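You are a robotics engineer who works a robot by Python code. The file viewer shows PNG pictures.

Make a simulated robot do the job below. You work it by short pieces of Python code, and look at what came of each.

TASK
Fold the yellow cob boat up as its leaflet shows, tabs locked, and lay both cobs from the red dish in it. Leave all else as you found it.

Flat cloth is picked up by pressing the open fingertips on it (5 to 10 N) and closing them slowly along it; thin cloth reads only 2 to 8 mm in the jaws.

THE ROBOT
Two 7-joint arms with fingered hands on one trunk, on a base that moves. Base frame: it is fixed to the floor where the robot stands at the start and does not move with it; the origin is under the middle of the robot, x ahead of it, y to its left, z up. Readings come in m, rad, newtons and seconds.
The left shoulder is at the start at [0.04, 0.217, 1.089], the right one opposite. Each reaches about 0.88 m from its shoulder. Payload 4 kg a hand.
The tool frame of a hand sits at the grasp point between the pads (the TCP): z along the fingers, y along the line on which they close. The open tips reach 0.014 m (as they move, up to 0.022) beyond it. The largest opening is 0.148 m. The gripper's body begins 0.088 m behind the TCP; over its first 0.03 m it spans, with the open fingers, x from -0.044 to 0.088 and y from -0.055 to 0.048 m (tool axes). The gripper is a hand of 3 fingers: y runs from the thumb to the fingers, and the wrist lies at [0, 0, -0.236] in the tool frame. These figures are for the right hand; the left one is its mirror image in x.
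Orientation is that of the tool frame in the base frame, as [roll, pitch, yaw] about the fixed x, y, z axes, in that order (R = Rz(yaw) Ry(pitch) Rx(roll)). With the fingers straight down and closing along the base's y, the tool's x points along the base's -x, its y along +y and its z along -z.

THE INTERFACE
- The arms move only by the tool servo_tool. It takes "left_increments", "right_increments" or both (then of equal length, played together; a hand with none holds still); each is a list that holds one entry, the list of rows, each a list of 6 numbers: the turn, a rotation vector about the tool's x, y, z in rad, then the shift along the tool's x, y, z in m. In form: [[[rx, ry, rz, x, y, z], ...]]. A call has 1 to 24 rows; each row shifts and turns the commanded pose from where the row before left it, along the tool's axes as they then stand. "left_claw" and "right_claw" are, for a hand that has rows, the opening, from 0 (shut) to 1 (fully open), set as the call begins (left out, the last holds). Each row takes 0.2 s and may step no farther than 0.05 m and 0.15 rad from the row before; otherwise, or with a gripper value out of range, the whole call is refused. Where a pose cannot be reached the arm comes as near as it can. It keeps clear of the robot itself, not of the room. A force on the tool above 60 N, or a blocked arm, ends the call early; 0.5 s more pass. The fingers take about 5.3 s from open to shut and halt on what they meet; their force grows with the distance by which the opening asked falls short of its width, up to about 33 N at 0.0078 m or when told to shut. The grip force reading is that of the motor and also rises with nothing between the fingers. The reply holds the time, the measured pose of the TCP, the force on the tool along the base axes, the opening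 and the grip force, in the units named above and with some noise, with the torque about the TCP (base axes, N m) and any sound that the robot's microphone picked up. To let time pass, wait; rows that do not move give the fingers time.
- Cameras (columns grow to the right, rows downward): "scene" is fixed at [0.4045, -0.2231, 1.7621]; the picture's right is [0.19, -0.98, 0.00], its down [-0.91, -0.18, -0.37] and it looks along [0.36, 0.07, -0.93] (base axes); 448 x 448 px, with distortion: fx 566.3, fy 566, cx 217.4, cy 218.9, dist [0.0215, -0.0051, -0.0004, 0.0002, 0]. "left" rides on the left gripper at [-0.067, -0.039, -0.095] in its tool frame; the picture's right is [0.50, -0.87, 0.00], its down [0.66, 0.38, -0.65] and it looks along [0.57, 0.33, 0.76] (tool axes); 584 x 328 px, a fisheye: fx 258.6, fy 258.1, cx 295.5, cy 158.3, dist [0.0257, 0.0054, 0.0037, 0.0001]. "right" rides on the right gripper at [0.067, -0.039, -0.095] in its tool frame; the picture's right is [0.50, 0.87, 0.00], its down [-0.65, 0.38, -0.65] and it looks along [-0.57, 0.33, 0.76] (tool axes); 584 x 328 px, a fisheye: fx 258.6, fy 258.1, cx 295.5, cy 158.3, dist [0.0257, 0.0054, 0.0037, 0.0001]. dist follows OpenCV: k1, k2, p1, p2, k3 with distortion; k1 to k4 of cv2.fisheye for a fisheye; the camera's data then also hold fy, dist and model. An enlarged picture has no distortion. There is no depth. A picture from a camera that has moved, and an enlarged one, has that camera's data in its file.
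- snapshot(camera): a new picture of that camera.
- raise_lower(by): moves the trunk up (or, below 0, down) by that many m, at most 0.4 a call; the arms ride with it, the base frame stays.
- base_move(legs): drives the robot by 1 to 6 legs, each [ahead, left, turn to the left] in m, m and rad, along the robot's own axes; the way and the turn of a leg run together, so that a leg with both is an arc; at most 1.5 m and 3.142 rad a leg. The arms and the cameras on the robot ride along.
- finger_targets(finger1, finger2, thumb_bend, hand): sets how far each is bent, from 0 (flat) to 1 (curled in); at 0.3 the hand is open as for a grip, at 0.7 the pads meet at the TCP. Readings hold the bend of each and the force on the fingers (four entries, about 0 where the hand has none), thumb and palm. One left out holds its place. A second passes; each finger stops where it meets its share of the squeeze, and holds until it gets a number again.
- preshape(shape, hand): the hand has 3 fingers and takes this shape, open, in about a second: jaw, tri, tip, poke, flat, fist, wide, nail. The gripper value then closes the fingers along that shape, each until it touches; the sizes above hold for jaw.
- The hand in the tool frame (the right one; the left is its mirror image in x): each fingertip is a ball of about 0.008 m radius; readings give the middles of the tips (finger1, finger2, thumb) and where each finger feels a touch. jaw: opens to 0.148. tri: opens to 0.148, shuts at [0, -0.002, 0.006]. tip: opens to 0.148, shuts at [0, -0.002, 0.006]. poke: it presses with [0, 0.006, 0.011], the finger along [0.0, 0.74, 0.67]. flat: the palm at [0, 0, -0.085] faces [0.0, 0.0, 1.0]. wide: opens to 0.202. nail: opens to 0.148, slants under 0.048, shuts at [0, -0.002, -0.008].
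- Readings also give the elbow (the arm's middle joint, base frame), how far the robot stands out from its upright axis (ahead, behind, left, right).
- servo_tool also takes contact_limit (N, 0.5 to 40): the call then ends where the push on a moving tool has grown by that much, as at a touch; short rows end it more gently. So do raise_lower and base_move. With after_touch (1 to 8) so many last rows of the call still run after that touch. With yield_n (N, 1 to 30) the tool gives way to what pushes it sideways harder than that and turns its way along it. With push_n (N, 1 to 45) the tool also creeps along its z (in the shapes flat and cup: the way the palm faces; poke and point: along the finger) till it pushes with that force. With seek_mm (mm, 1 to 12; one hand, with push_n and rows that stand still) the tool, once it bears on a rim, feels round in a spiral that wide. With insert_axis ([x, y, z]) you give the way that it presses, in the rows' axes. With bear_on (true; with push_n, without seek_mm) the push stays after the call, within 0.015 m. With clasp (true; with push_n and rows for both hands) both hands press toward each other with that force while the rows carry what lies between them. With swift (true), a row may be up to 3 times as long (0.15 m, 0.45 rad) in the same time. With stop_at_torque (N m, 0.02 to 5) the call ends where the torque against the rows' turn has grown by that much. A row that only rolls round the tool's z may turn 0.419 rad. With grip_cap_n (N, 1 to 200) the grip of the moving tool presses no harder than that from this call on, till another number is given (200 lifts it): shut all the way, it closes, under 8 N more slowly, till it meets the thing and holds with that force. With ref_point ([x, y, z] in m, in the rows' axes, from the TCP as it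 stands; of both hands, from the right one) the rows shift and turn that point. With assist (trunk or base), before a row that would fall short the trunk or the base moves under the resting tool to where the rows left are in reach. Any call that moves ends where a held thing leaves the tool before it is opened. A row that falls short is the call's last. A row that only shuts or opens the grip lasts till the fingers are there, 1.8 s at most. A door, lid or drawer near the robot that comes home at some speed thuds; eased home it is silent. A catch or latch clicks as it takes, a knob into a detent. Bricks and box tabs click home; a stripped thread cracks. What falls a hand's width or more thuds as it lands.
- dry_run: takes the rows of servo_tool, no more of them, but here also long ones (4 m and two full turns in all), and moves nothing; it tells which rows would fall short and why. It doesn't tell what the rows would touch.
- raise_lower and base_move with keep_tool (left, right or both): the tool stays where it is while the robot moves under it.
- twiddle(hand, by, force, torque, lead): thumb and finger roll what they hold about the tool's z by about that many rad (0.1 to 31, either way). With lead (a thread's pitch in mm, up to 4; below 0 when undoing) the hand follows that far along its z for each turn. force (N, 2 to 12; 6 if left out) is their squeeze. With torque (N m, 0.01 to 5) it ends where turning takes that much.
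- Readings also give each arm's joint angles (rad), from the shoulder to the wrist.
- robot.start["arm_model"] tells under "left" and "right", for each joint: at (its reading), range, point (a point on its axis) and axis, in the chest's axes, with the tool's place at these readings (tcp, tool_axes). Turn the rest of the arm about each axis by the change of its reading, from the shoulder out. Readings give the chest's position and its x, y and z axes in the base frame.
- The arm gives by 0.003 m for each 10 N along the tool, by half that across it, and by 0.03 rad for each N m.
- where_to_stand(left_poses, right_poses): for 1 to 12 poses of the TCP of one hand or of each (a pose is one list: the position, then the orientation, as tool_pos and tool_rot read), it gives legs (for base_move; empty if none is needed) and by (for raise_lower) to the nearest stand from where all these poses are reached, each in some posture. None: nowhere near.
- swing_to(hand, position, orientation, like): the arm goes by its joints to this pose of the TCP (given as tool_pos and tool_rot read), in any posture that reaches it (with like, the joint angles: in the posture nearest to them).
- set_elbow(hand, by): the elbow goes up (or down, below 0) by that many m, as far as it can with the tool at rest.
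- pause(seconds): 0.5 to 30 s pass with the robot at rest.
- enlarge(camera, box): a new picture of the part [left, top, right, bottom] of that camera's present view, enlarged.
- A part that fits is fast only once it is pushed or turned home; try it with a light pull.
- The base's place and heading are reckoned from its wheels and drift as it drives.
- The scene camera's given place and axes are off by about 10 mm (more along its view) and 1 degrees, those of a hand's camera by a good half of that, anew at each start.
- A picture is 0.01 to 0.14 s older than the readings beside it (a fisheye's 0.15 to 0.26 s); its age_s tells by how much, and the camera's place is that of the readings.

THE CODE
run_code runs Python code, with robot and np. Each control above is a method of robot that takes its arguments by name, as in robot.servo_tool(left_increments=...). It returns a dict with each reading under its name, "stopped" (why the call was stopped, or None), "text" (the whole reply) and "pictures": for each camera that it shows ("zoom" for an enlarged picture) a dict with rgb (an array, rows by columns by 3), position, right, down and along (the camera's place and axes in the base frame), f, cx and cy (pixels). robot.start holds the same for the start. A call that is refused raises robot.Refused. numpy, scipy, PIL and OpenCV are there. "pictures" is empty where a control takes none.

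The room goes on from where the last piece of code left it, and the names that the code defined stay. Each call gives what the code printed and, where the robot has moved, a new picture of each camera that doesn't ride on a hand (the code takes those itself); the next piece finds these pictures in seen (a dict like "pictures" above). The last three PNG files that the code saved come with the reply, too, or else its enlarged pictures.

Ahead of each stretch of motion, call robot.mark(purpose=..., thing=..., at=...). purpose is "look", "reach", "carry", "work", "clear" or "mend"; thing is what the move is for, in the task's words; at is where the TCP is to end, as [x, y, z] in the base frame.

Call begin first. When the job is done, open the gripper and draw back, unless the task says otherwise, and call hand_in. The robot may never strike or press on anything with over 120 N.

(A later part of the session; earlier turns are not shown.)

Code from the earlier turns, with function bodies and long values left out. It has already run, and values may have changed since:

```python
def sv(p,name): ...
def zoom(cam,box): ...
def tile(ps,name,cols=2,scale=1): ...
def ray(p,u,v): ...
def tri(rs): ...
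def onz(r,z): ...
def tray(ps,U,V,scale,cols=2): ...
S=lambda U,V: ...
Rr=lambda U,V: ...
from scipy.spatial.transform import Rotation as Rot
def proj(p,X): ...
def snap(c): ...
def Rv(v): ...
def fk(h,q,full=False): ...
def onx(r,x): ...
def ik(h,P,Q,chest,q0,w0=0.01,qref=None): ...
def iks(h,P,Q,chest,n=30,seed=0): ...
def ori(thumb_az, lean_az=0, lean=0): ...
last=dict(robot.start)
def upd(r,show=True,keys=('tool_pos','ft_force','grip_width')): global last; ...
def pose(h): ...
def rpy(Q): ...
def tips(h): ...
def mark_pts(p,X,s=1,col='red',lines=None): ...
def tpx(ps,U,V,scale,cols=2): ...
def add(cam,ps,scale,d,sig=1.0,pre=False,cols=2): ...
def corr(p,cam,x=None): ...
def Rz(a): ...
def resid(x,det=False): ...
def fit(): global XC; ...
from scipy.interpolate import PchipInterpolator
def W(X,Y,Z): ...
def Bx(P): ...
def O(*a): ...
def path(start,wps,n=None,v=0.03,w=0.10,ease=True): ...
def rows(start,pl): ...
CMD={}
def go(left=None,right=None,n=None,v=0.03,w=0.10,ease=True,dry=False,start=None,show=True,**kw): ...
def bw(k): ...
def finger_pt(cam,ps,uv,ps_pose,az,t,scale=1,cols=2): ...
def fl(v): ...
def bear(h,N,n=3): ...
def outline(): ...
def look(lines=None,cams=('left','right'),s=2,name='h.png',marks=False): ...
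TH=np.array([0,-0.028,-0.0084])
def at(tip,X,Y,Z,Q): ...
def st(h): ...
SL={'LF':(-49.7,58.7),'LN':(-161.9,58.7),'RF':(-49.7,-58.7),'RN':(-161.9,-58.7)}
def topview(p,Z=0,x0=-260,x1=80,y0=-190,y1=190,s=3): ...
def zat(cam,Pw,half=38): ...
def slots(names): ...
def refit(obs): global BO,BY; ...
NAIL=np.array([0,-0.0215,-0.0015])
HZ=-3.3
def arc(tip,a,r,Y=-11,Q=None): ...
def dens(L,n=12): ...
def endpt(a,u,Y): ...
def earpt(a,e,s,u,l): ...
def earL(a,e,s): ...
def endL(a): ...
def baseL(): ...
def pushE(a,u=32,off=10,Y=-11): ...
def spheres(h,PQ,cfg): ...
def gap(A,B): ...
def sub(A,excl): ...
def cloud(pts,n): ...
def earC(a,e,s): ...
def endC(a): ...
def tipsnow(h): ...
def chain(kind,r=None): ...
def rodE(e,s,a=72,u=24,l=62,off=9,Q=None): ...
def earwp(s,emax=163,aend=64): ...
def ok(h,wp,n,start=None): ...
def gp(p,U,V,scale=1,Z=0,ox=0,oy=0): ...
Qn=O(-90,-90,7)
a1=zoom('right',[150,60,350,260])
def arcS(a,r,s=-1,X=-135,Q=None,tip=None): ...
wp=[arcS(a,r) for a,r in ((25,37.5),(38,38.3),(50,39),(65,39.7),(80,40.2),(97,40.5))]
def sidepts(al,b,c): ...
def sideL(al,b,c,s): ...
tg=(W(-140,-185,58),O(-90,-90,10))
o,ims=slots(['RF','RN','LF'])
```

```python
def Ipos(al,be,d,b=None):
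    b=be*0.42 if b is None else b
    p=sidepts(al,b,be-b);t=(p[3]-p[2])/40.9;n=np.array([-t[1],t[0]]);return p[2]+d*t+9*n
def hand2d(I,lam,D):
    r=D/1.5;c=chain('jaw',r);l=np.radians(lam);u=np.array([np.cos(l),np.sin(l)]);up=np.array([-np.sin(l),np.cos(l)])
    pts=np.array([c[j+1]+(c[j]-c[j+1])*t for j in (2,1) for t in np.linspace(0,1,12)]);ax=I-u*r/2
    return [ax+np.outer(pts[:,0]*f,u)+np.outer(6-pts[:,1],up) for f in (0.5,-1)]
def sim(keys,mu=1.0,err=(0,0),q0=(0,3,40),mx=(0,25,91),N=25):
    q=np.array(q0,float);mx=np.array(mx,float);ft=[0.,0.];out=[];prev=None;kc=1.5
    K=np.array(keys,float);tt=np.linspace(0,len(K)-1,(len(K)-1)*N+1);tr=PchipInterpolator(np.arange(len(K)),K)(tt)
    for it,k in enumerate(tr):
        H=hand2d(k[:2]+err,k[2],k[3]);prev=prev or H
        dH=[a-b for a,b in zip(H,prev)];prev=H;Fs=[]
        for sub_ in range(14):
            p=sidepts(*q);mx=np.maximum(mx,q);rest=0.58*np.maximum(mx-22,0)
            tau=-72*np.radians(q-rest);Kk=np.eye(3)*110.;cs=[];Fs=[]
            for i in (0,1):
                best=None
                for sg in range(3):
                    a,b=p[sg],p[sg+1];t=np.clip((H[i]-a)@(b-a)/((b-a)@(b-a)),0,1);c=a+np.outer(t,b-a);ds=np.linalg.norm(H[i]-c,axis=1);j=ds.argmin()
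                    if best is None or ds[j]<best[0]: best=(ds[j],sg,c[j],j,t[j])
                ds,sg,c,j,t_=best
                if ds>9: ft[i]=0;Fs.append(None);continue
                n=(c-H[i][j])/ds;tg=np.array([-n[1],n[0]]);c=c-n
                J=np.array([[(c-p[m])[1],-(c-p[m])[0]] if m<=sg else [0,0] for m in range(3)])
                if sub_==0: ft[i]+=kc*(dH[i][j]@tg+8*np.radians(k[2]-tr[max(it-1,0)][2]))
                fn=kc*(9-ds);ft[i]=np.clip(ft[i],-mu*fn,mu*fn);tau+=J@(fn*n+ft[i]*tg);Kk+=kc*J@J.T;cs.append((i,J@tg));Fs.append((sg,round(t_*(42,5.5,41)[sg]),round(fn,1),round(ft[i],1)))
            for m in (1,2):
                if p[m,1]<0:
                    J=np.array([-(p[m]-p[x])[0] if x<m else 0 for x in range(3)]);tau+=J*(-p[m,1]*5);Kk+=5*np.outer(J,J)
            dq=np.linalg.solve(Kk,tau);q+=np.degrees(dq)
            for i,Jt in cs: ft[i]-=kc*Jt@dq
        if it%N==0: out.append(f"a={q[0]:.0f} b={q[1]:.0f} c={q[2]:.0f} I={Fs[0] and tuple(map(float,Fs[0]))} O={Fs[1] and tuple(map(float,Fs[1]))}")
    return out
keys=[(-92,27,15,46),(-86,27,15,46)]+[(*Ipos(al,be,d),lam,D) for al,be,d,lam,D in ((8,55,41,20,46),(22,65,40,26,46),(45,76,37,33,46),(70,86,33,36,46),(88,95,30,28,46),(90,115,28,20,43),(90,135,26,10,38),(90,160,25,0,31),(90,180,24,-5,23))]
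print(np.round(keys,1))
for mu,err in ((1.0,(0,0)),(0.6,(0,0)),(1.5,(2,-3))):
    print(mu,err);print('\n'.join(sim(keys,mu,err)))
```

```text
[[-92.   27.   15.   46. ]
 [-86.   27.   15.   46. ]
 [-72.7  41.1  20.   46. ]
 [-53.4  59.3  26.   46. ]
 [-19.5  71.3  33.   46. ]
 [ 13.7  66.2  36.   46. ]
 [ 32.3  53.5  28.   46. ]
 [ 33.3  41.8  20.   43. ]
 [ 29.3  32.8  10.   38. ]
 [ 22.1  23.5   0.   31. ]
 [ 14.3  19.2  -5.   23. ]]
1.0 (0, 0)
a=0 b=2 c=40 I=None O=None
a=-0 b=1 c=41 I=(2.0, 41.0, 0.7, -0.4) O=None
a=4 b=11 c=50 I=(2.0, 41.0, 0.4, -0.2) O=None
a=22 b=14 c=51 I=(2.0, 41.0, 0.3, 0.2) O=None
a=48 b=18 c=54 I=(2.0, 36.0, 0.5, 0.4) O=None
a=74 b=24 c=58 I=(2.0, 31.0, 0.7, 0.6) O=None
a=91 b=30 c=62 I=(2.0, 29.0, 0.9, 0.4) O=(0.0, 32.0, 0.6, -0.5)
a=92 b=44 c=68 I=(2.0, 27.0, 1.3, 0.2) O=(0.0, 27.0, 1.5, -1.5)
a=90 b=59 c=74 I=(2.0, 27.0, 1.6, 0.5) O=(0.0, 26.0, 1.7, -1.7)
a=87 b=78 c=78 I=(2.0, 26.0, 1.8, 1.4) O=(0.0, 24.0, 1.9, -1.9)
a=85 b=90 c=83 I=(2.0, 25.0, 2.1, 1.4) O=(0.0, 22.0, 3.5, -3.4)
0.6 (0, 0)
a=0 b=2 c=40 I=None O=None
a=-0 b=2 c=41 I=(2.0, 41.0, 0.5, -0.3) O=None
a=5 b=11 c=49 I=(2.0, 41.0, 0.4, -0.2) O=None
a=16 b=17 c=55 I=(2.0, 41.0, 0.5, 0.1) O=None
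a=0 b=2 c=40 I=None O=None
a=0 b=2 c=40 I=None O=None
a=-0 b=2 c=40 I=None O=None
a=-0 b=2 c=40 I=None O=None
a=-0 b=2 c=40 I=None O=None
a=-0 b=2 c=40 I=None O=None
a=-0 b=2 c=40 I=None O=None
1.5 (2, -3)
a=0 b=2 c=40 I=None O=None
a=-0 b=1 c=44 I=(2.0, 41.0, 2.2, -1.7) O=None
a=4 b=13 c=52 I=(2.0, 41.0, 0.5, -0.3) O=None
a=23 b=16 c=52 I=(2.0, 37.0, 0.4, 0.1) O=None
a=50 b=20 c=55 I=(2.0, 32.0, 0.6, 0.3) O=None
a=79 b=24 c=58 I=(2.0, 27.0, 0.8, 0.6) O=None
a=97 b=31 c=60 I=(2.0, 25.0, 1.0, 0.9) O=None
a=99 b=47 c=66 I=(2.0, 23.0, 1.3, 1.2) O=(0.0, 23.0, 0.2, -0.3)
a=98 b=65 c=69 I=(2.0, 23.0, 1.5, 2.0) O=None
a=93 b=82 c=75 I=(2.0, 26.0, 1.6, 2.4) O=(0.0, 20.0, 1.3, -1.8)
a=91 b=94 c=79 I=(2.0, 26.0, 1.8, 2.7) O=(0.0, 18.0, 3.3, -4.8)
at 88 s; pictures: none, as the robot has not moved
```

```python
HZ=-4.0
keys=[(-93,23,13,46),(-85,23,14,46)]+[(*Ipos(al,be,d),lam,D) for al,be,d,lam,D in ((6,58,37,20,46),(20,67,36,29,46),(43,78,33,38,46),(68,86,31,38,46),(88,95,30,28,46),(90,115,29,20,43),(90,135,28,10,39),(91,160,28,0,32),(92,180,28,-5,23))]
print(np.round(keys,1))
for mu,err in ((1.0,(0,0)),(0.6,(0,0))):
    print(mu,err);print('\n'.join(sim(keys,mu,err,N=15)))
def rollpose(k,X,s=-1,thumb_az=None):
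    sI,hI,lam,D=k;r=D/1.5;l=np.radians(lam);ax=np.array([sI,hI])-np.array([np.cos(l),np.sin(l)])*r/2+6*np.array([-np.sin(l),np.cos(l)])
    return (W(X,s*(65.4-ax[0]),ax[1]+HZ),O(90*s if thumb_az is None else thumb_az,90*s,lam))
def sideC(al,be,s):
    p=sidepts(al,be/2,be/2);q=np.r_[np.linspace(p[0],p[1],8),np.linspace(p[2],p[2]+(p[3]-p[2])*1.06,9)]
    return cloud([(X,s*(65.4-a),b-1) for X in np.arange(-208,0,5) for a,b in q],'side')
def up(A): return np.c_[A[0][:,:2],A[0][:,2]+3,A[0][:,3]],A[1]
for laz,ll,Y in ((150,25,25),(130,25,25),(120,22,25),(140,20,25)):
    QLs=O(-60,laz,ll);r=38;F2=np.array([r*0.866,r*0.5,6])/1000
    for X in np.arange(-30,-55,-0.5):
        PL=at(F2,X,Y,7,QLs);A=up(spheres('left',PL,[('jaw',r)]*3))
        if gap(sub(A,['f1']),endC(88))[0]<=0: break
    print(laz,ll,'X',X,'tips',A[0][[17,35,53],:3].round(0).tolist(),gap(sub(A,['f1']),endC(88)),'Lear',gap(A,earC(88,88,1)),'flap',min(gap(A,sideC(95,b,-1))[0] for b in (60,80,100,120)))
    for XR in (-112,-160): print('   XR',XR,min((gap(A,up(spheres('right',rollpose(k,XR),[('jaw',k[3]/1.5)]*3))) for k in keys[4:])))
```

```text
[[-93.   23.   13.   46. ]
 [-85.   23.   14.   46. ]
 [-70.6  36.5  20.   46. ]
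 [-53.8  53.9  29.   46. ]
 [-22.6  66.8  38.   46. ]
 [  9.6  65.8  38.   46. ]
 [ 32.3  53.5  28.   46. ]
 [ 34.2  41.4  20.   43. ]
 [ 30.8  31.4  10.   39. ]
 [ 23.5  20.3   0.   32. ]
 [ 14.8  14.7  -5.   23. ]]
1.0 (0, 0)
a=0 b=2 c=40 I=None O=None
a=-0 b=1 c=43 I=(2.0, 41.0, 1.4, -1.3) O=None
a=4 b=13 c=51 I=(2.0, 41.0, 0.5, -0.3) O=None
a=23 b=14 c=50 I=(2.0, 35.0, 0.4, 0.2) O=None
a=48 b=18 c=53 I=(2.0, 30.0, 0.5, 0.4) O=None
a=73 b=23 c=57 I=(2.0, 28.0, 0.7, 0.6) O=None
a=93 b=29 c=60 I=(2.0, 27.0, 0.9, 0.8) O=None
a=95 b=45 c=66 I=(2.0, 25.0, 1.3, 0.8) O=(0.0, 26.0, 0.5, -0.5)
a=92 b=62 c=71 I=(2.0, 26.0, 1.4, 1.4) O=(0.0, 24.0, 0.4, -0.3)
a=88 b=79 c=78 I=(2.0, 29.0, 1.6, 1.6) O=(0.0, 21.0, 1.7, -1.6)
a=85 b=92 c=83 I=(2.0, 29.0, 1.8, 1.8) O=(0.0, 17.0, 3.5, -3.4)
0.6 (0, 0)
a=0 b=2 c=40 I=None O=None
a=-0 b=2 c=43 I=(2.0, 41.0, 0.7, -0.4) O=None
a=5 b=12 c=51 I=(2.0, 41.0, 0.5, -0.2) O=None
a=21 b=15 c=52 I=(2.0, 36.0, 0.4, 0.1) O=None
a=43 b=21 c=57 I=(2.0, 34.0, 0.6, 0.2) O=None
a=63 b=27 c=64 I=(2.0, 36.0, 0.9, -0.5) O=(1.0, 0.0, 1.7, -1.0)
a=89 b=29 c=64 I=(2.0, 30.0, 1.0, -0.6) O=(0.0, 32.0, 1.9, -1.1)
a=92 b=41 c=71 I=(2.0, 29.0, 1.4, -0.8) O=(0.0, 27.0, 3.0, -1.8)
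a=90 b=58 c=75 I=(2.0, 28.0, 1.5, 0.2) O=(0.0, 25.0, 2.2, -1.3)
a=87 b=77 c=80 I=(2.0, 30.0, 1.6, 1.0) O=(0.0, 21.0, 2.4, -1.3)
a=84 b=89 c=85 I=(2.0, 30.0, 1.9, 1.1) O=(0.0, 17.0, 3.9, -2.3)
150 25 X -41.0 tips [[13.0, 59.0, 24.0], [-41.0, 25.0, 10.0], [11.0, -5.0, 38.0]] (np.float64(-0.3), 'f2.2', 'end') Lear (np.float64(2.9), 'f0.2', 'ear') flap 3.9
   XR -112 (np.float64(6.8), 'wrist', 'wrist')
   XR -160 (np.float64(22.8), 'wrist', 'wrist')
130 25 X -43.0 tips [[13.0, 59.0, 15.0], [-43.0, 25.0, 10.0], [10.0, -3.0, 36.0]] (np.float64(-0.3), 'f2.2', 'end') Lear (np.float64(3.7), 'f0.2', 'ear') flap 7.4
   XR -112 (np.float64(37.0), 'body', 'body')
   XR -160 (np.float64(57.9), 'wrist', 'wrist')
120 22 X -45.0 tips [[12.0, 58.0, 10.0], [-45.0, 25.0, 10.0], [10.0, -4.0, 31.0]] (np.float64(-0.1), 'f2.2', 'end') Lear (np.float64(3.0), 'f0.2', 'ear') flap 6.9
   XR -112 (np.float64(42.0), 'body', 'body')
   XR -160 (np.float64(60.2), 'f1.0', 'f1.0')
140 20 X -43.5 tips [[12.0, 59.0, 18.0], [-44.0, 25.0, 10.0], [11.0, -5.0, 32.0]] (np.float64(-0.0), 'f2.2', 'end') Lear (np.float64(2.7), 'f0.2', 'ear') flap 4.7
   XR -112 (np.float64(13.9), 'wrist', 'wrist')
   XR -160 (np.float64(37.2), 'wrist', 'wrist')
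at 88 s; pictures: none, as the robot has not moved
```

```python
QLs=O(-60,130,25);r=38;F2=np.array([r*0.866,r*0.5,6])/1000;XR=-112
PL,QL=pose('left')
wpL=[(PL+[0.003,-0.003,0.05],QL),at(F2,-120,27,80,QLs),at(F2,-55,28,72,QLs),at(F2,-22,30,48,QLs),at(F2,-20,32,22,QLs),at(F2,-32,32,15,QLs),at(F2,-40,32,14,QLs)]
pl_=path(pose('left'),wpL,20)
for i,pq in enumerate(pl_):
    A=up(spheres('left',pq,[('jaw',min(38,14+2.8*(i+2)))]*3))
    print(i,Bx(pq[0]).round(0),gap(A,endC(67))[:2],gap(A,earC(67,88,1))[:2],gap(A,earC(67,93,-1))[:2])
go(left=wpL,right=[(W(-120,-184,35),O(-90,-90,12)),rollpose((-95,23,13,46),XR)],n=20,dry=True)
```

```text
0 [-134.   37.   27.] (np.float64(113.5), 'f2.2') (np.float64(32.4), 'f0.1') (np.float64(72.7), 'f2.1')
1 [-133.   35.   48.] (np.float64(118.4), 'f2.2') (np.float64(28.7), 'f0.2') (np.float64(72.6), 'f2.1')
2 [-132.   34.   63.] (np.float64(121.8), 'f2.2') (np.float64(30.2), 'f0.2') (np.float64(72.8), 'f2.2')
3 [-130.   34.   71.] (np.float64(122.3), 'f2.2') (np.float64(29.7), 'f0.2') (np.float64(71.0), 'f2.2')
4 [-127.   34.   77.] (np.float64(121.3), 'f2.2') (np.float64(26.8), 'f0.2') (np.float64(69.1), 'f2.2')
5 [-122.   33.   83.] (np.float64(119.1), 'f2.2') (np.float64(22.0), 'f0.2') (np.float64(67.3), 'f2.2')
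6 [-115.   33.   88.] (np.float64(115.6), 'f0.2') (np.float64(17.0), 'f0.2') (np.float64(65.9), 'f2.2')
7 [-108.   32.   91.] (np.float64(108.0), 'f0.2') (np.float64(14.4), 'f0.2') (np.float64(65.2), 'f2.2')
8 [-100.   32.   94.] (np.float64(99.8), 'f0.2') (np.float64(15.6), 'f0.2') (np.float64(65.3), 'f2.2')
9 [-91.  31.  96.] (np.float64(90.9), 'f0.2') (np.float64(17.5), 'f0.2') (np.float64(64.9), 'f2.2')
10 [-80.  30.  96.] (np.float64(81.3), 'f0.2') (np.float64(18.0), 'f0.2') (np.float64(64.3), 'f2.2')
11 [-64.  30.  94.] (np.float64(67.6), 'f0.2') (np.float64(19.4), 'f0.2') (np.float64(64.5), 'f2.2')
12 [-45.  31.  92.] (np.float64(52.2), 'f0.2') (np.float64(23.3), 'f0.2') (np.float64(67.6), 'f2.2')
13 [-26.  31.  89.] (np.float64(39.3), 'f0.2') (np.float64(26.4), 'f0.2') (np.float64(70.9), 'f2.2')
14 [-9. 32. 84.] (np.float64(29.5), 'f0.2') (np.float64(26.8), 'f0.2') (np.float64(72.3), 'f2.2')
15 [ 7. 33. 73.] (np.float64(21.3), 'f0.2') (np.float64(22.0), 'f0.2') (np.float64(70.4), 'f2.2')
16 [13. 34. 59.] (np.float64(14.7), 'f0.2') (np.float64(15.1), 'f0.2') (np.float64(65.6), 'f2.2')
17 [15. 36. 41.] (np.float64(12.5), 'f0.2') (np.float64(7.2), 'f1.0') (np.float64(60.3), 'f2.2')
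18 [ 3. 36. 31.] (np.float64(-0.4), 'f2.2') (np.float64(4.2), 'f1.0') (np.float64(56.6), 'f2.2')
19 [-5. 36. 30.] (np.float64(-2.7), 'f2.2') (np.float64(-1.2), 'f0.2') (np.float64(55.8), 'f2.2')
20 every row is in reach
left fingertips at the last pose, as now bent (base frame): [[0.818, -0.248, 0.819], [0.798, -0.262, 0.818], [0.819, -0.27, 0.828]]
right fingertips at the last pose, as now bent (base frame): [[0.695, -0.469, 0.836], [0.743, -0.465, 0.836], [0.723, -0.508, 0.827]]
at 88 s; pictures: scene
```

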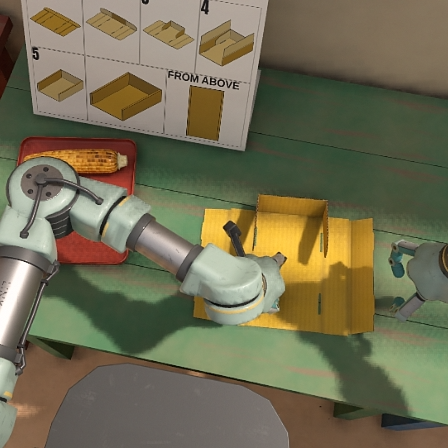

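```python
QLs=O(-60,133,22);f2=lambda r:np.array([r*0.866,r*0.5,6])/1000
for r in (30,29,28,27,26):
    A=up(spheres('left',at(f2(r),-31,32,7,QLs),[('jaw',r)]*3));print(r,A[0][[17,35,53],:3].round(0).tolist(),gap(sub(A,['f1']),endC(88)),min(gap(A,sideC(95,b,-1))[0] for b in (60,80,100,120)),min((gap(A,up(spheres('right',rollpose(k,XR),[('jaw',k[3]/1.5)]*3))) for k in keys[4:])))
F2=f2(43)
wpL=[(PL+[0.003,-0.003,0.05],QL),at(F2,-125,25,80,QLs),at(F2,-62,27,72,QLs),at(F2,-29,30,48,QLs),at(F2,-28,32,26,QLs),at(F2,-31,32,15,QLs)]
pl_=path(pose('left'),wpL,20)
g=[]
for i,pq in enumerate(pl_):
    A=up(spheres('left',pq,[('jaw',min(43,14+2.8*(i+2)))]*3));g.append((float(gap(A,endC(67))[0]),float(gap(A,earC(67,88,1))[0])))
print(g)
claw=lambda r:(2*r-16)/148
if min(min(x) for x in g)>2:
    robot.mark(purpose='reach',thing='end wall of the yellow cob boat',at=fl(wpL[-1][0]))
    upd(robot.preshape(shape='jaw',hand='right'),False)
    go(left=wpL,right=[(W(-122,-186,48),O(-90,-90,12)),rollpose((-96,24,13,46),XR)],n=20,left_claw=claw(43),right_claw=claw(46/1.5));st('left');st('right')
    ps=look([baseL(),endL(67),sideL(0,2,41,-1)],cams=('right','left'))
```

```text
30 [[13.0, 59.0, 14.0], [-31.0, 32.0, 10.0], [12.0, 9.0, 29.0]] (np.float64(1.3), 'f2.2', 'end') 14.4 (np.float64(35.3), 'wrist', 'wrist')
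29 [[12.0, 58.0, 14.0], [-31.0, 32.0, 10.0], [10.0, 9.0, 28.0]] (np.float64(-0.0), 'f2.2', 'end') 14.1 (np.float64(35.0), 'wrist', 'wrist')
28 [[10.0, 57.0, 14.0], [-31.0, 32.0, 10.0], [9.0, 10.0, 27.0]] (np.float64(-1.3), 'f2.2', 'end') 13.9 (np.float64(34.7), 'wrist', 'wrist')
27 [[9.0, 56.0, 14.0], [-31.0, 32.0, 10.0], [7.0, 11.0, 27.0]] (np.float64(-2.4), 'f2.2', 'end') 13.6 (np.float64(34.4), 'wrist', 'wrist')
26 [[7.0, 55.0, 14.0], [-31.0, 32.0, 10.0], [6.0, 12.0, 26.0]] (np.float64(-3.9), 'f2.2', 'end') 13.4 (np.float64(34.1), 'wrist', 'wrist')
[(113.3, 32.5), (118.0, 28.7), (121.4, 29.7), (122.1, 30.0), (121.3, 27.7), (119.4, 23.7), (116.7, 19.1), (111.3, 15.8), (102.9, 15.5), (94.4, 17.8), (85.7, 19.2), (75.4, 19.3), (61.4, 22.7), (47.6, 26.3), (37.4, 28.6), (28.4, 27.7), (22.1, 22.5), (15.4, 15.2), (13.1, 9.3), (6.3, 7.5)]
stopped: None | clock: 93.3 ; left joints allow a turn about the tool's z of: [3.142, -3.316] ; right joints allow a turn about the tool's z of: [1.396, -4.712]
  left tool_pos=[0.8258, -0.2555, 0.8281] ft_force=[0.3, -0.8, 0.5] grip_width=0.0711
  right tool_pos=[0.7215, -0.4814, 0.8241] ft_force=[-0.6, 0.4, 0.1] grip_width=0.0444
left tips(box mm) [[33.6, 72.7, 14.4], [-30.5, 33.6, 7.5], [31.8, 0.1, 33.7]] F [0.3, -0.8, 0.5] T [0.02, -0.02, 0.0] ff [0.1, 0.2, 0.0, 0.0, 0.0, 0.0] []
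right tips(box mm) [[-138.7, -163.9, 17.7], [-86.6, -164.2, 17.4], [-112.6, -208.4, 7.7]] F [-0.6, 0.4, 0.1] T [0.0, 0.0, 0.02] ff [0.1, 0.0, 0.0, 0.0, 0.0, 0.0] []
at 93 s; pictures: scene, h.png
```

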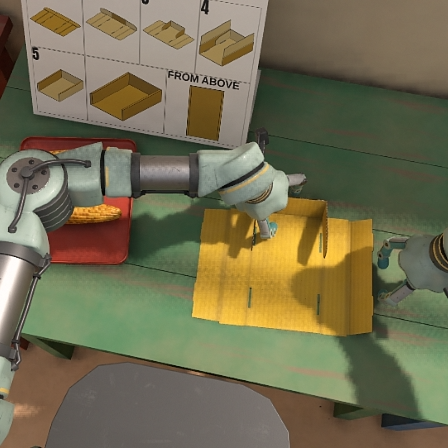

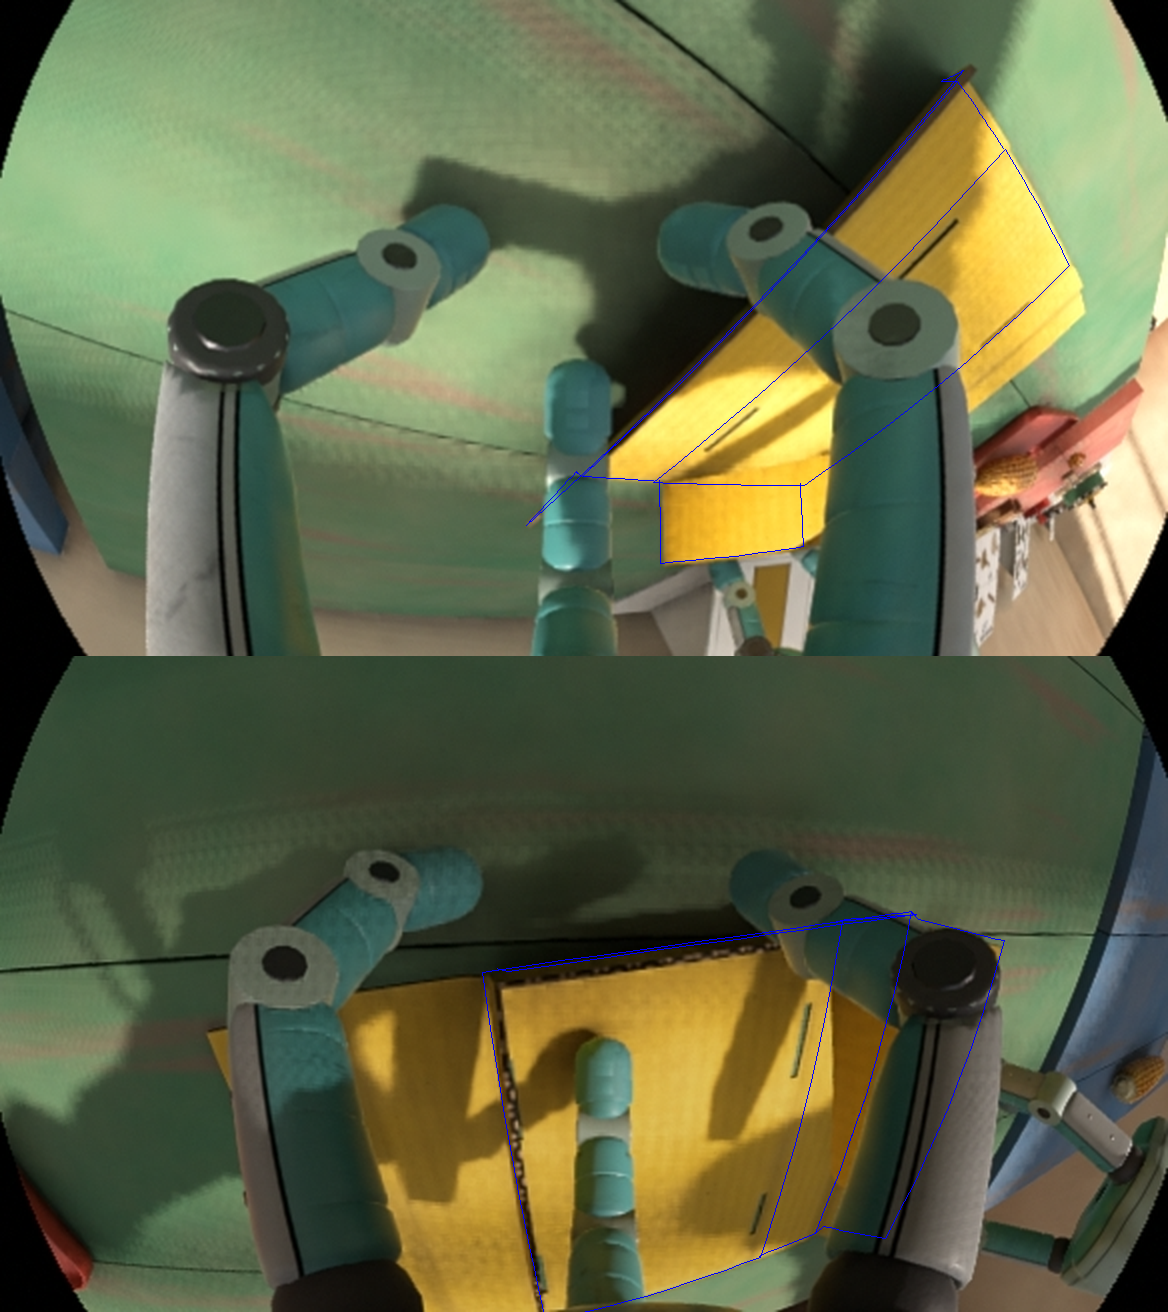

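```python
o,ims=slots(['RF','RN','LN']);print(o)
if len(o)>=2: refit([(SL[k],v) for k,v in o.items()])
P,Q=pose('left')
robot.mark(purpose='work',thing='end wall of the yellow cob boat',at=fl(at(f2(30),-31,33,6,QLs)[0]))
go(left=[(P+[0,0,-0.008],Q)],n=5,ease=False,contact_limit=5);st('left')
print(last['left_fingertips'],Rot.from_matrix(pose('left')[1]@QLs.T).as_rotvec())
```

```text
{'RF': array([-50.625 , -57.3436]), 'RN': array([-163.    ,  -56.7752]), 'LN': array([-162.    ,   61.1944])}
shift [-0.5619  0.9693] turn deg -0.43966553066699793 res 0.28853868081054657
stopped: stopped in row 5 (left hand): the force on the tool changed by as much as was asked; the commanded pose now lies on the row's line, as far along as the tool got | clock: 94.7 ; left joints allow a turn about the tool's z of: [3.142, -3.316] ; stopped in row 5 (left hand): the force on the tool changed by as much as was asked; the commanded pose now lies on the row's line, as far along as the tool got
  left tool_pos=[0.8256, -0.2552, 0.8285] ft_force=[-0.6, -0.5, 2.7] grip_width=0.0712
  right tool_pos=[0.7217, -0.4814, 0.8239] ft_force=[0.1, -0.6, -0.2] grip_width=0.0444
left tips(box mm) [[33.4, 72.2, 14.6], [-30.9, 31.4, 9.0], [32.2, -0.3, 34.1]] F [-0.6, -0.5, 2.7] T [-0.03, 0.13, 0.01] ff [0.0, 2.3, 0.0, 0.1, 0.0, 0.0] ['left_touch: [-, [0.0364, 0.0255, 0.0154], -]']
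[[-0.038, 0.0219, 0.0052], [0.0384, 0.0208, 0.0055], [-0.0006, -0.0432, 0.0065]] [-0.0027  0.0096  0.004 ]
at 95 s; pictures: scene, 201_zoom.png, 202_zoom.png, 203_zoom.png
```

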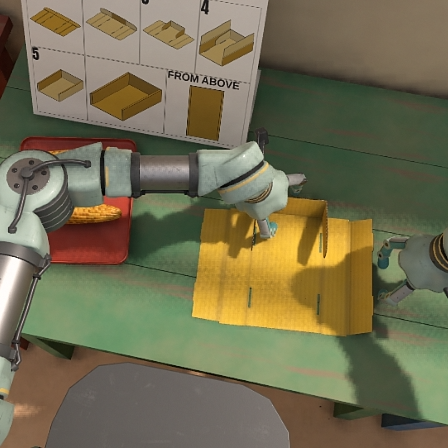

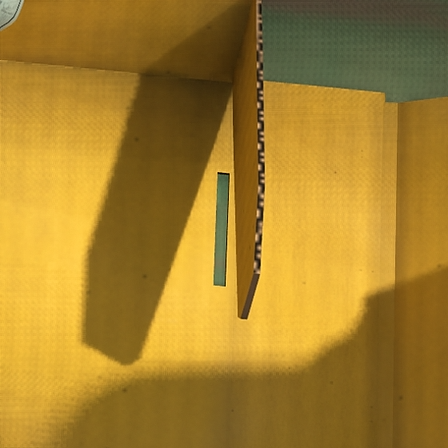

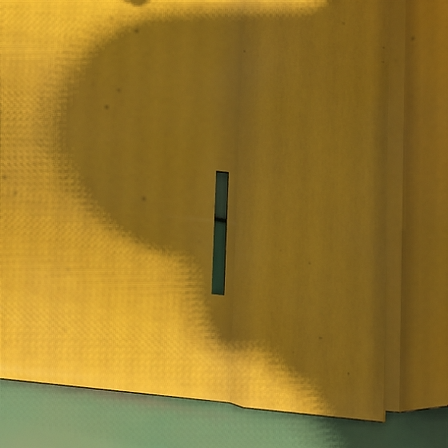

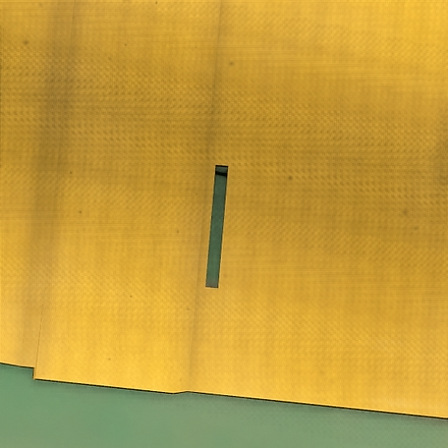

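```python
P,Q=pose('left')
go(left=[(P+Q@(f2(43.5)-f2(30))+[0,0,-0.0025],Q)],n=5,ease=False,left_claw=claw(30));st('left')
bear('left',15,5);st('left')
o,ims=slots(['RF','RN','LN']);print(o)
if len(o)>=2: refit([(SL[k],v) for k,v in o.items()])
st('left');st('right')
ps=look([baseL(),endL(88),earL(88,90,-1)],cams=('right','left'))
```

```text
stopped: None | clock: 96.4 ; left joints allow a turn about the tool's z of: [3.316, -3.316]
  left tool_pos=[0.8122, -0.2579, 0.8223] ft_force=[1.4, 0.9, 4.1] grip_width=0.0437
  right tool_pos=[0.7215, -0.4814, 0.8243] ft_force=[-0.5, 0.1, -0.2] grip_width=0.0444
left tips(box mm) [[12.4, 58.8, 10.6], [-27.8, 31.7, 6.7], [11.8, 9.1, 24.1]] F [1.4, 0.9, 4.1] T [0.01, 0.06, 0.03] ff [0.1, 3.5, 0.0, 0.0, 0.2, 0.0] ['left_touch: [-, [0.0194, 0.0164, 0.014], -]']
stopped: None | clock: 98.1 ; left joints allow a turn about the tool's z of: [3.316, -3.316]
  left tool_pos=[0.8134, -0.2565, 0.8215] ft_force=[-0.5, 2.8, 15.9] grip_width=0.0442
  right tool_pos=[0.721, -0.4812, 0.8245] ft_force=[-0.6, 0.3, 0.2] grip_width=0.0444
left tips(box mm) [[13.6, 60.0, 9.6], [-28.0, 32.2, 6.3], [13.1, 10.5, 23.4]] F [-0.5, 2.8, 15.9] T [-0.01, 0.33, -0.03] ff [0.0, 15.5, 0.1, 0.0, 0.0, 0.0] ['left_touch: [-, [0.0196, 0.0158, 0.014], -]']
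{'RF': array([-59.625, -56.929]), 'RN': array([-172.    ,  -58.5755]), 'LN': array([-173.625 ,   59.3873])}
shift [-10.8565   2.5262] turn deg 0.7671948006145592 res 0.33413754261676587
left tips(box mm) [[25.2, 57.2, 9.6], [-16.7, 29.9, 6.3], [24.1, 7.6, 23.4]] F [-0.5, 2.8, 15.9] T [-0.01, 0.33, -0.03] ff [0.0, 15.5, 0.1, 0.0, 0.0, 0.0] ['left_touch: [-, [0.0196, 0.0158, 0.014], -]']
right tips(box mm) [[-128.8, -166.5, 18.1], [-76.7, -167.1, 17.8], [-102.9, -211.2, 8.1]] F [-0.6, 0.3, 0.2] T [0.0, 0.02, 0.01] ff [0.0, 0.1, 0.1, 0.0, 0.1, 0.0] []
at 98 s; pictures: scene, h.png
```

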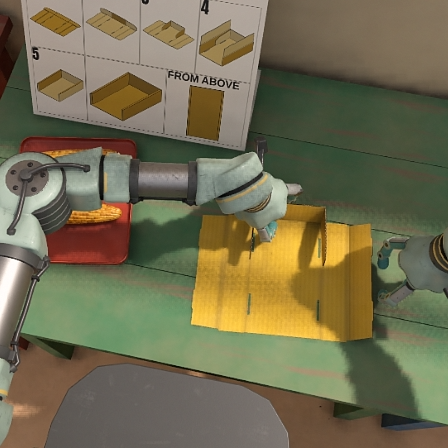

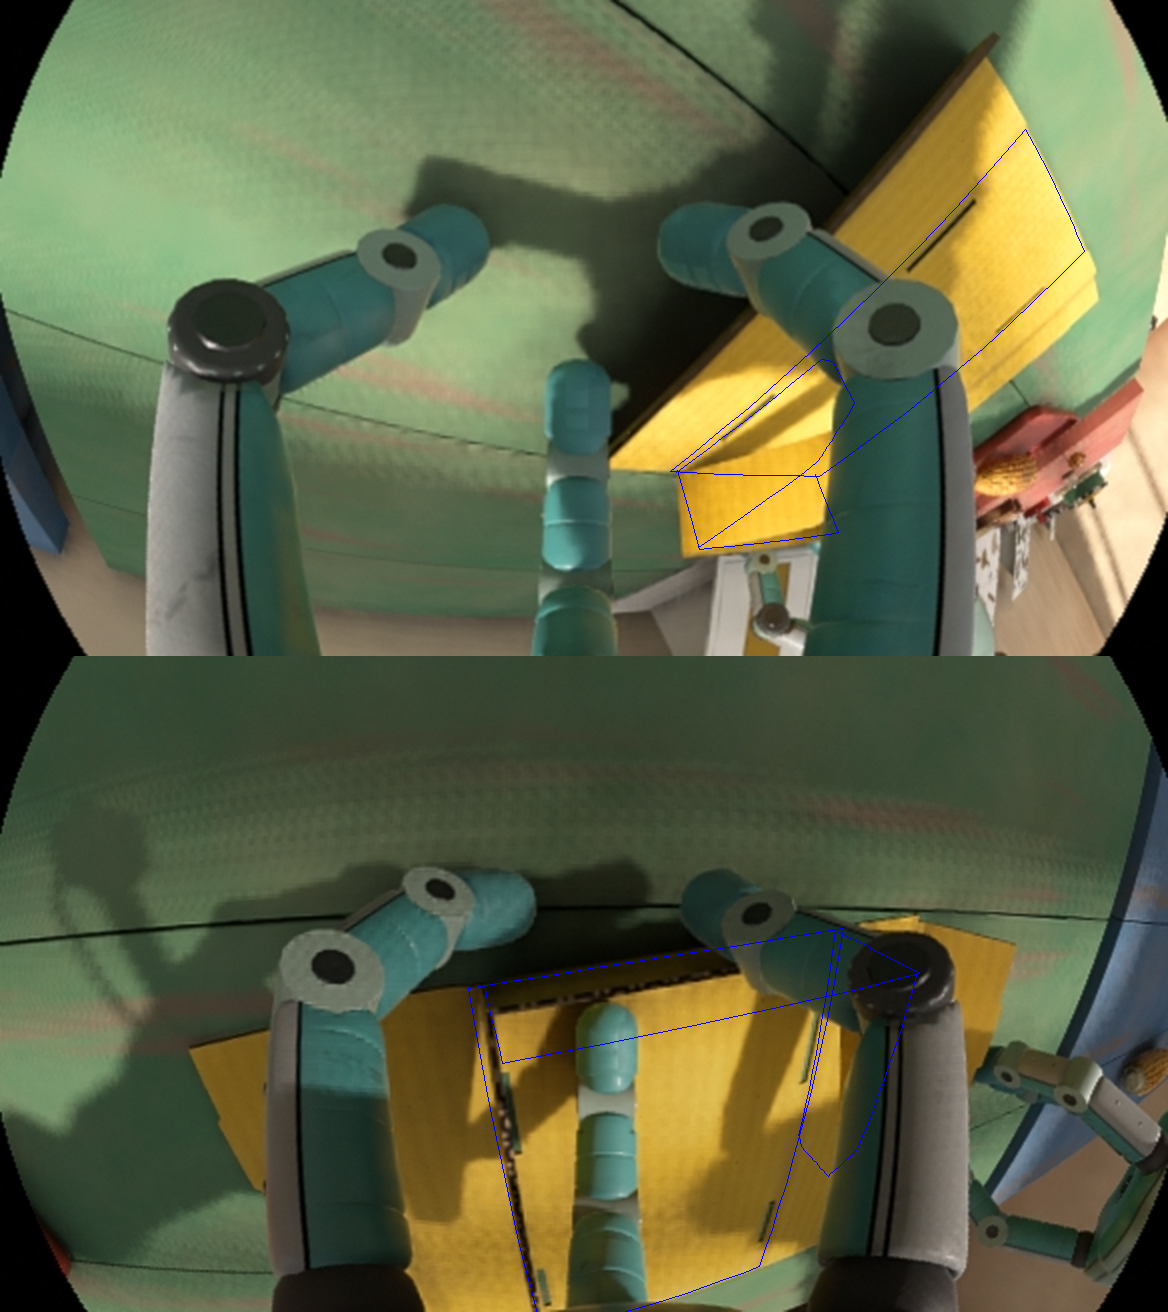

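```python
P,Q=pose('left')
go(left=[(P+Q@(f2(30)-f2(20.5)),Q)],n=4,ease=False,left_claw=claw(20.5),push_n=15,bear_on=True,insert_axis=fl(Q.T@[0,0,-1]));st('left')
o,ims=slots(['RF','RN','LN']);print(o)
if len(o)>=2: refit([(SL[k],v) for k,v in o.items()])
st('left');st('right')
ps=look([baseL(),endL(88),earL(88,90,-1)],cams=('right','left'))
```

```text
stopped: None | clock: 99.6 ; left joints allow a turn about the tool's z of: [3.316, -3.316]
  left tool_pos=[0.8052, -0.2587, 0.8118] ft_force=[1.3, 1.2, 3.7] grip_width=0.0216
  right tool_pos=[0.7214, -0.4813, 0.8246] ft_force=[-0.9, 0.3, 0.3] grip_width=0.0444
left tips(box mm) [[5.5, 34.7, 8.9], [-7.5, 30.1, 7.8], [6.4, 22.9, 11.0]] F [1.3, 1.2, 3.7] T [-0.01, 0.03, -0.02] ff [7.5, 11.1, 0.0, 0.0, 6.4, 0.0] ['left_touch: [[-0.0013, 0.0011, -0.0019], [0.0042, 0.0034, 0.0022], [0.0023, -0.0066, -0.0002]]']
{'RN': array([-164.25  ,  -59.4729]), 'LN': array([-163.875 ,   58.6171])}
shift [-2.1633 -0.942 ] turn deg -0.18194475569240362 res 0.3452654514703688
left tips(box mm) [[7.6, 35.6, 8.9], [-5.5, 31.0, 7.8], [8.5, 23.8, 11.0]] F [1.3, 1.2, 3.7] T [-0.01, 0.03, -0.02] ff [7.5, 11.1, 0.0, 0.0, 6.4, 0.0] ['left_touch: [[-0.0013, 0.0011, -0.0019], [0.0042, 0.0034, 0.0022], [0.0023, -0.0066, -0.0002]]']
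right tips(box mm) [[-125.7, -166.1, 18.2], [-73.6, -166.5, 17.9], [-99.7, -210.7, 8.2]] F [-0.9, 0.3, 0.3] T [-0.01, -0.02, -0.01] ff [0.0, 0.0, 0.0, 0.0, 0.1, 0.1] []
at 100 s; pictures: scene, h.png
```

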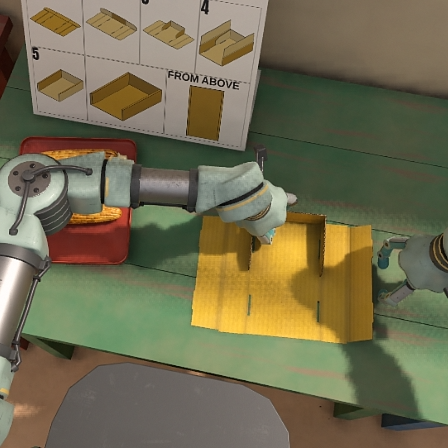

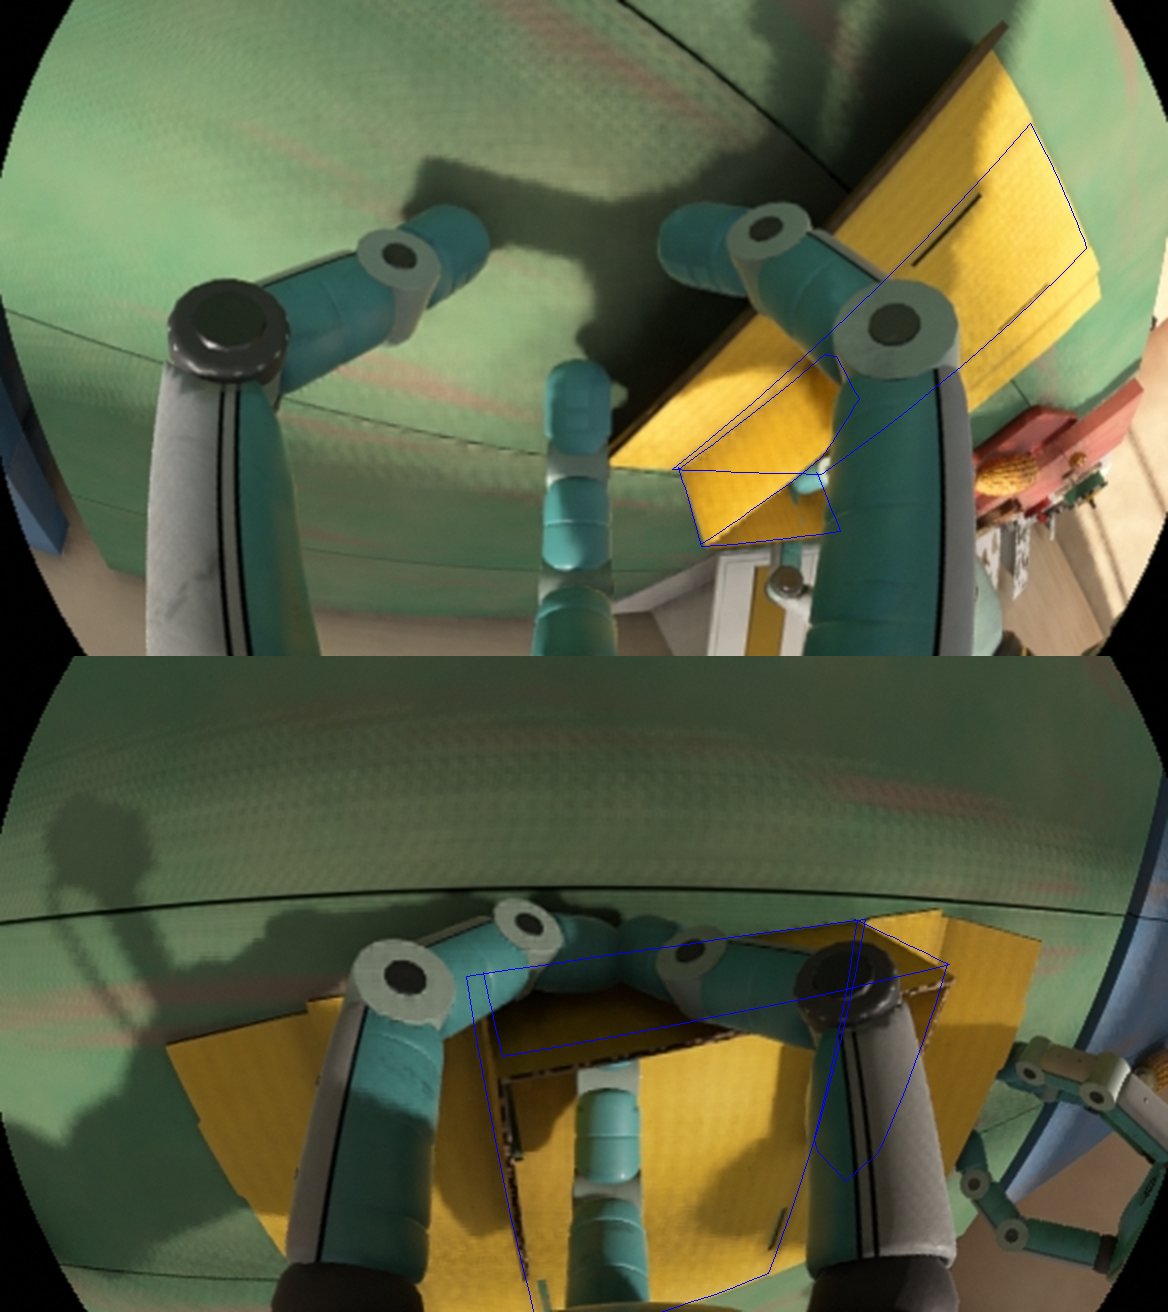

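```python
bear('left',19,5);st('left')
o,ims=slots(['RN','LN']);print(o)
if len(o)>=2: refit([(SL[k],v) for k,v in o.items()])
LH=spheres('left',pose('left'),[('jaw',9)]*3)
print([gap(LH,spheres('right',rollpose(k,XR),[('jaw',k[3]/1.5)]*3)) for k in keys[5:]])
za=zat('scene',W(-90,-40,10),70)
tile([mark_pts(za,None,2,lines=[baseL(),endL(90),earL(90,90,-1),earL(90,90,1),sideL(0,2,41,-1)])],'a.png',cols=1)
```

```text
stopped: None | clock: 101.3 ; left joints allow a turn about the tool's z of: [3.316, -3.316]
  left tool_pos=[0.8028, -0.2595, 0.8103] ft_force=[-3.4, 1.8, 20.0] grip_width=0.0233
  right tool_pos=[0.7198, -0.4798, 0.8261] ft_force=[0.0, -0.5, 0.4] grip_width=0.0444
left tips(box mm) [[7.7, 39.8, 5.5], [-7.0, 30.1, 5.4], [9.9, 15.7, 8.4]] F [-3.4, 1.8, 20.0] T [0.07, 0.16, -0.02] ff [8.6, 15.2, 0.0, 0.0, 0.3, 0.1] ['left_touch: [[-0.0051, 0.0058, 0.007], [0.0065, 0.008, 0.0042], [0.0072, -0.026, -0.0171]]']
{'RN': array([-161.875 ,  -59.0417]), 'LN': array([-161.875 ,   58.8971])}
shift [ 0.025  -0.0723] turn deg 0.0 res 0.26941805183440337
[(np.float64(78.9), 'body', 'f1.1'), (np.float64(53.7), 'body', 'f1.0'), (np.float64(47.1), 'body', 'f1.0'), (np.float64(45.6), 'body', 'f1.0'), (np.float64(46.4), 'body', 'f1.0'), (np.float64(36.5), 'wrist', 'wrist')]
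at 101 s; pictures: scene, a.png
```

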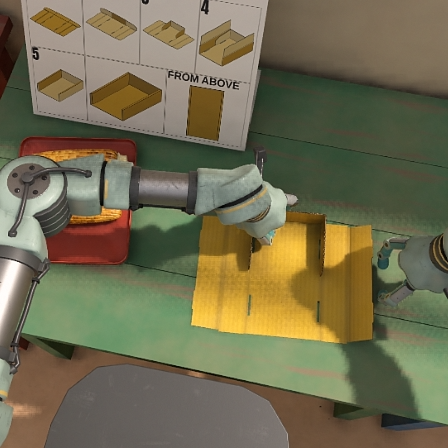

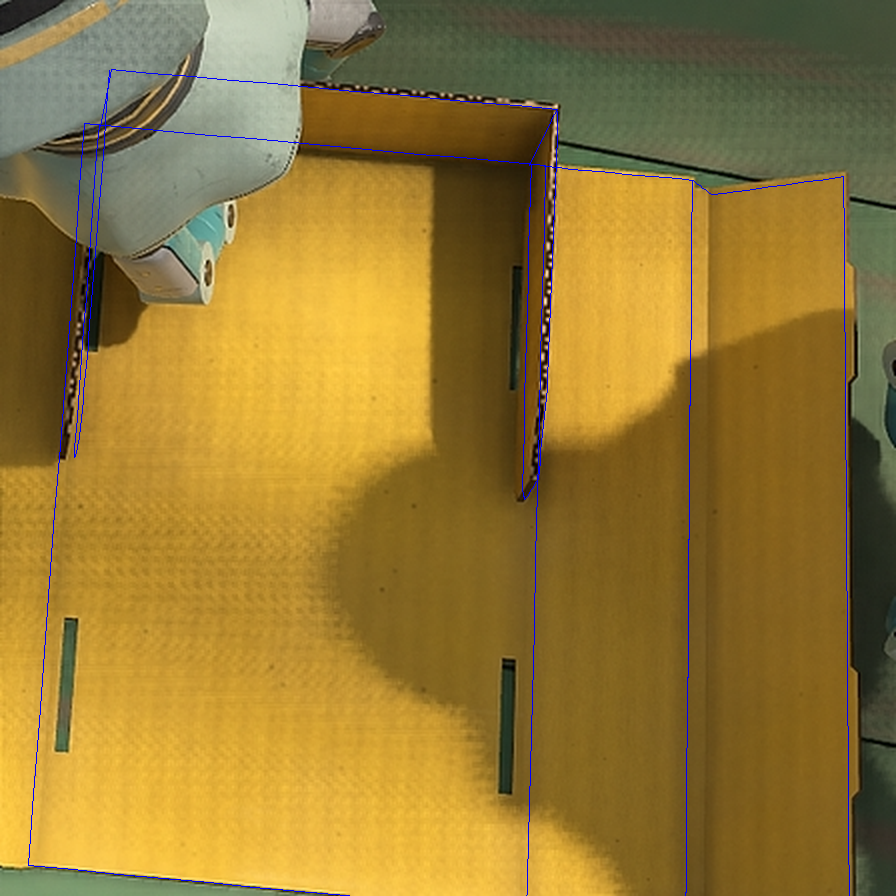

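```python
XR=-106
wp=[rollpose(k,XR) for k in keys[0:5]]
robot.mark(purpose='work',thing='right side wall of the yellow cob boat',at=fl(rollpose(keys[6],XR)[0]))
if ok('right',[rollpose(k,XR) for k in keys],24):
    go(right=wp,n=14);st('right');st('left')
    ps=look([baseL(),sideL(45,18,53,-1)],cams=('right','left'))
```

```text
stopped: None | clock: 104.8 ; right joints allow a turn about the tool's z of: [1.396, -4.538]
  left tool_pos=[0.8025, -0.2599, 0.8107] ft_force=[-2.5, 1.6, 18.9] grip_width=0.0246
  right tool_pos=[0.707, -0.4039, 0.8628] ft_force=[-0.6, -1.9, 1.3] grip_width=0.0444
right tips(box mm) [[-133.7, -87.5, 63.9], [-81.5, -88.4, 63.0], [-107.5, -124.5, 35.7]] F [-0.6, -1.9, 1.3] T [0.03, 0.01, 0.01] ff [0.8, 1.1, 0.0, 0.0, 0.0, 0.0] ['right_touch: [[0.0236, 0.0203, 0.0155], [-0.023, 0.0188, 0.015], -]']
left tips(box mm) [[8.0, 39.6, 5.1], [-7.2, 30.5, 6.7], [10.6, 13.6, 7.8]] F [-2.5, 1.6, 18.9] T [0.03, 0.13, 0.01] ff [7.2, 14.3, 0.0, 0.0, 0.3, 0.0] ['left_touch: [[-0.0062, 0.0062, 0.0081], [0.0074, 0.0086, 0.0046], -]']
at 105 s; pictures: scene, h.png
```

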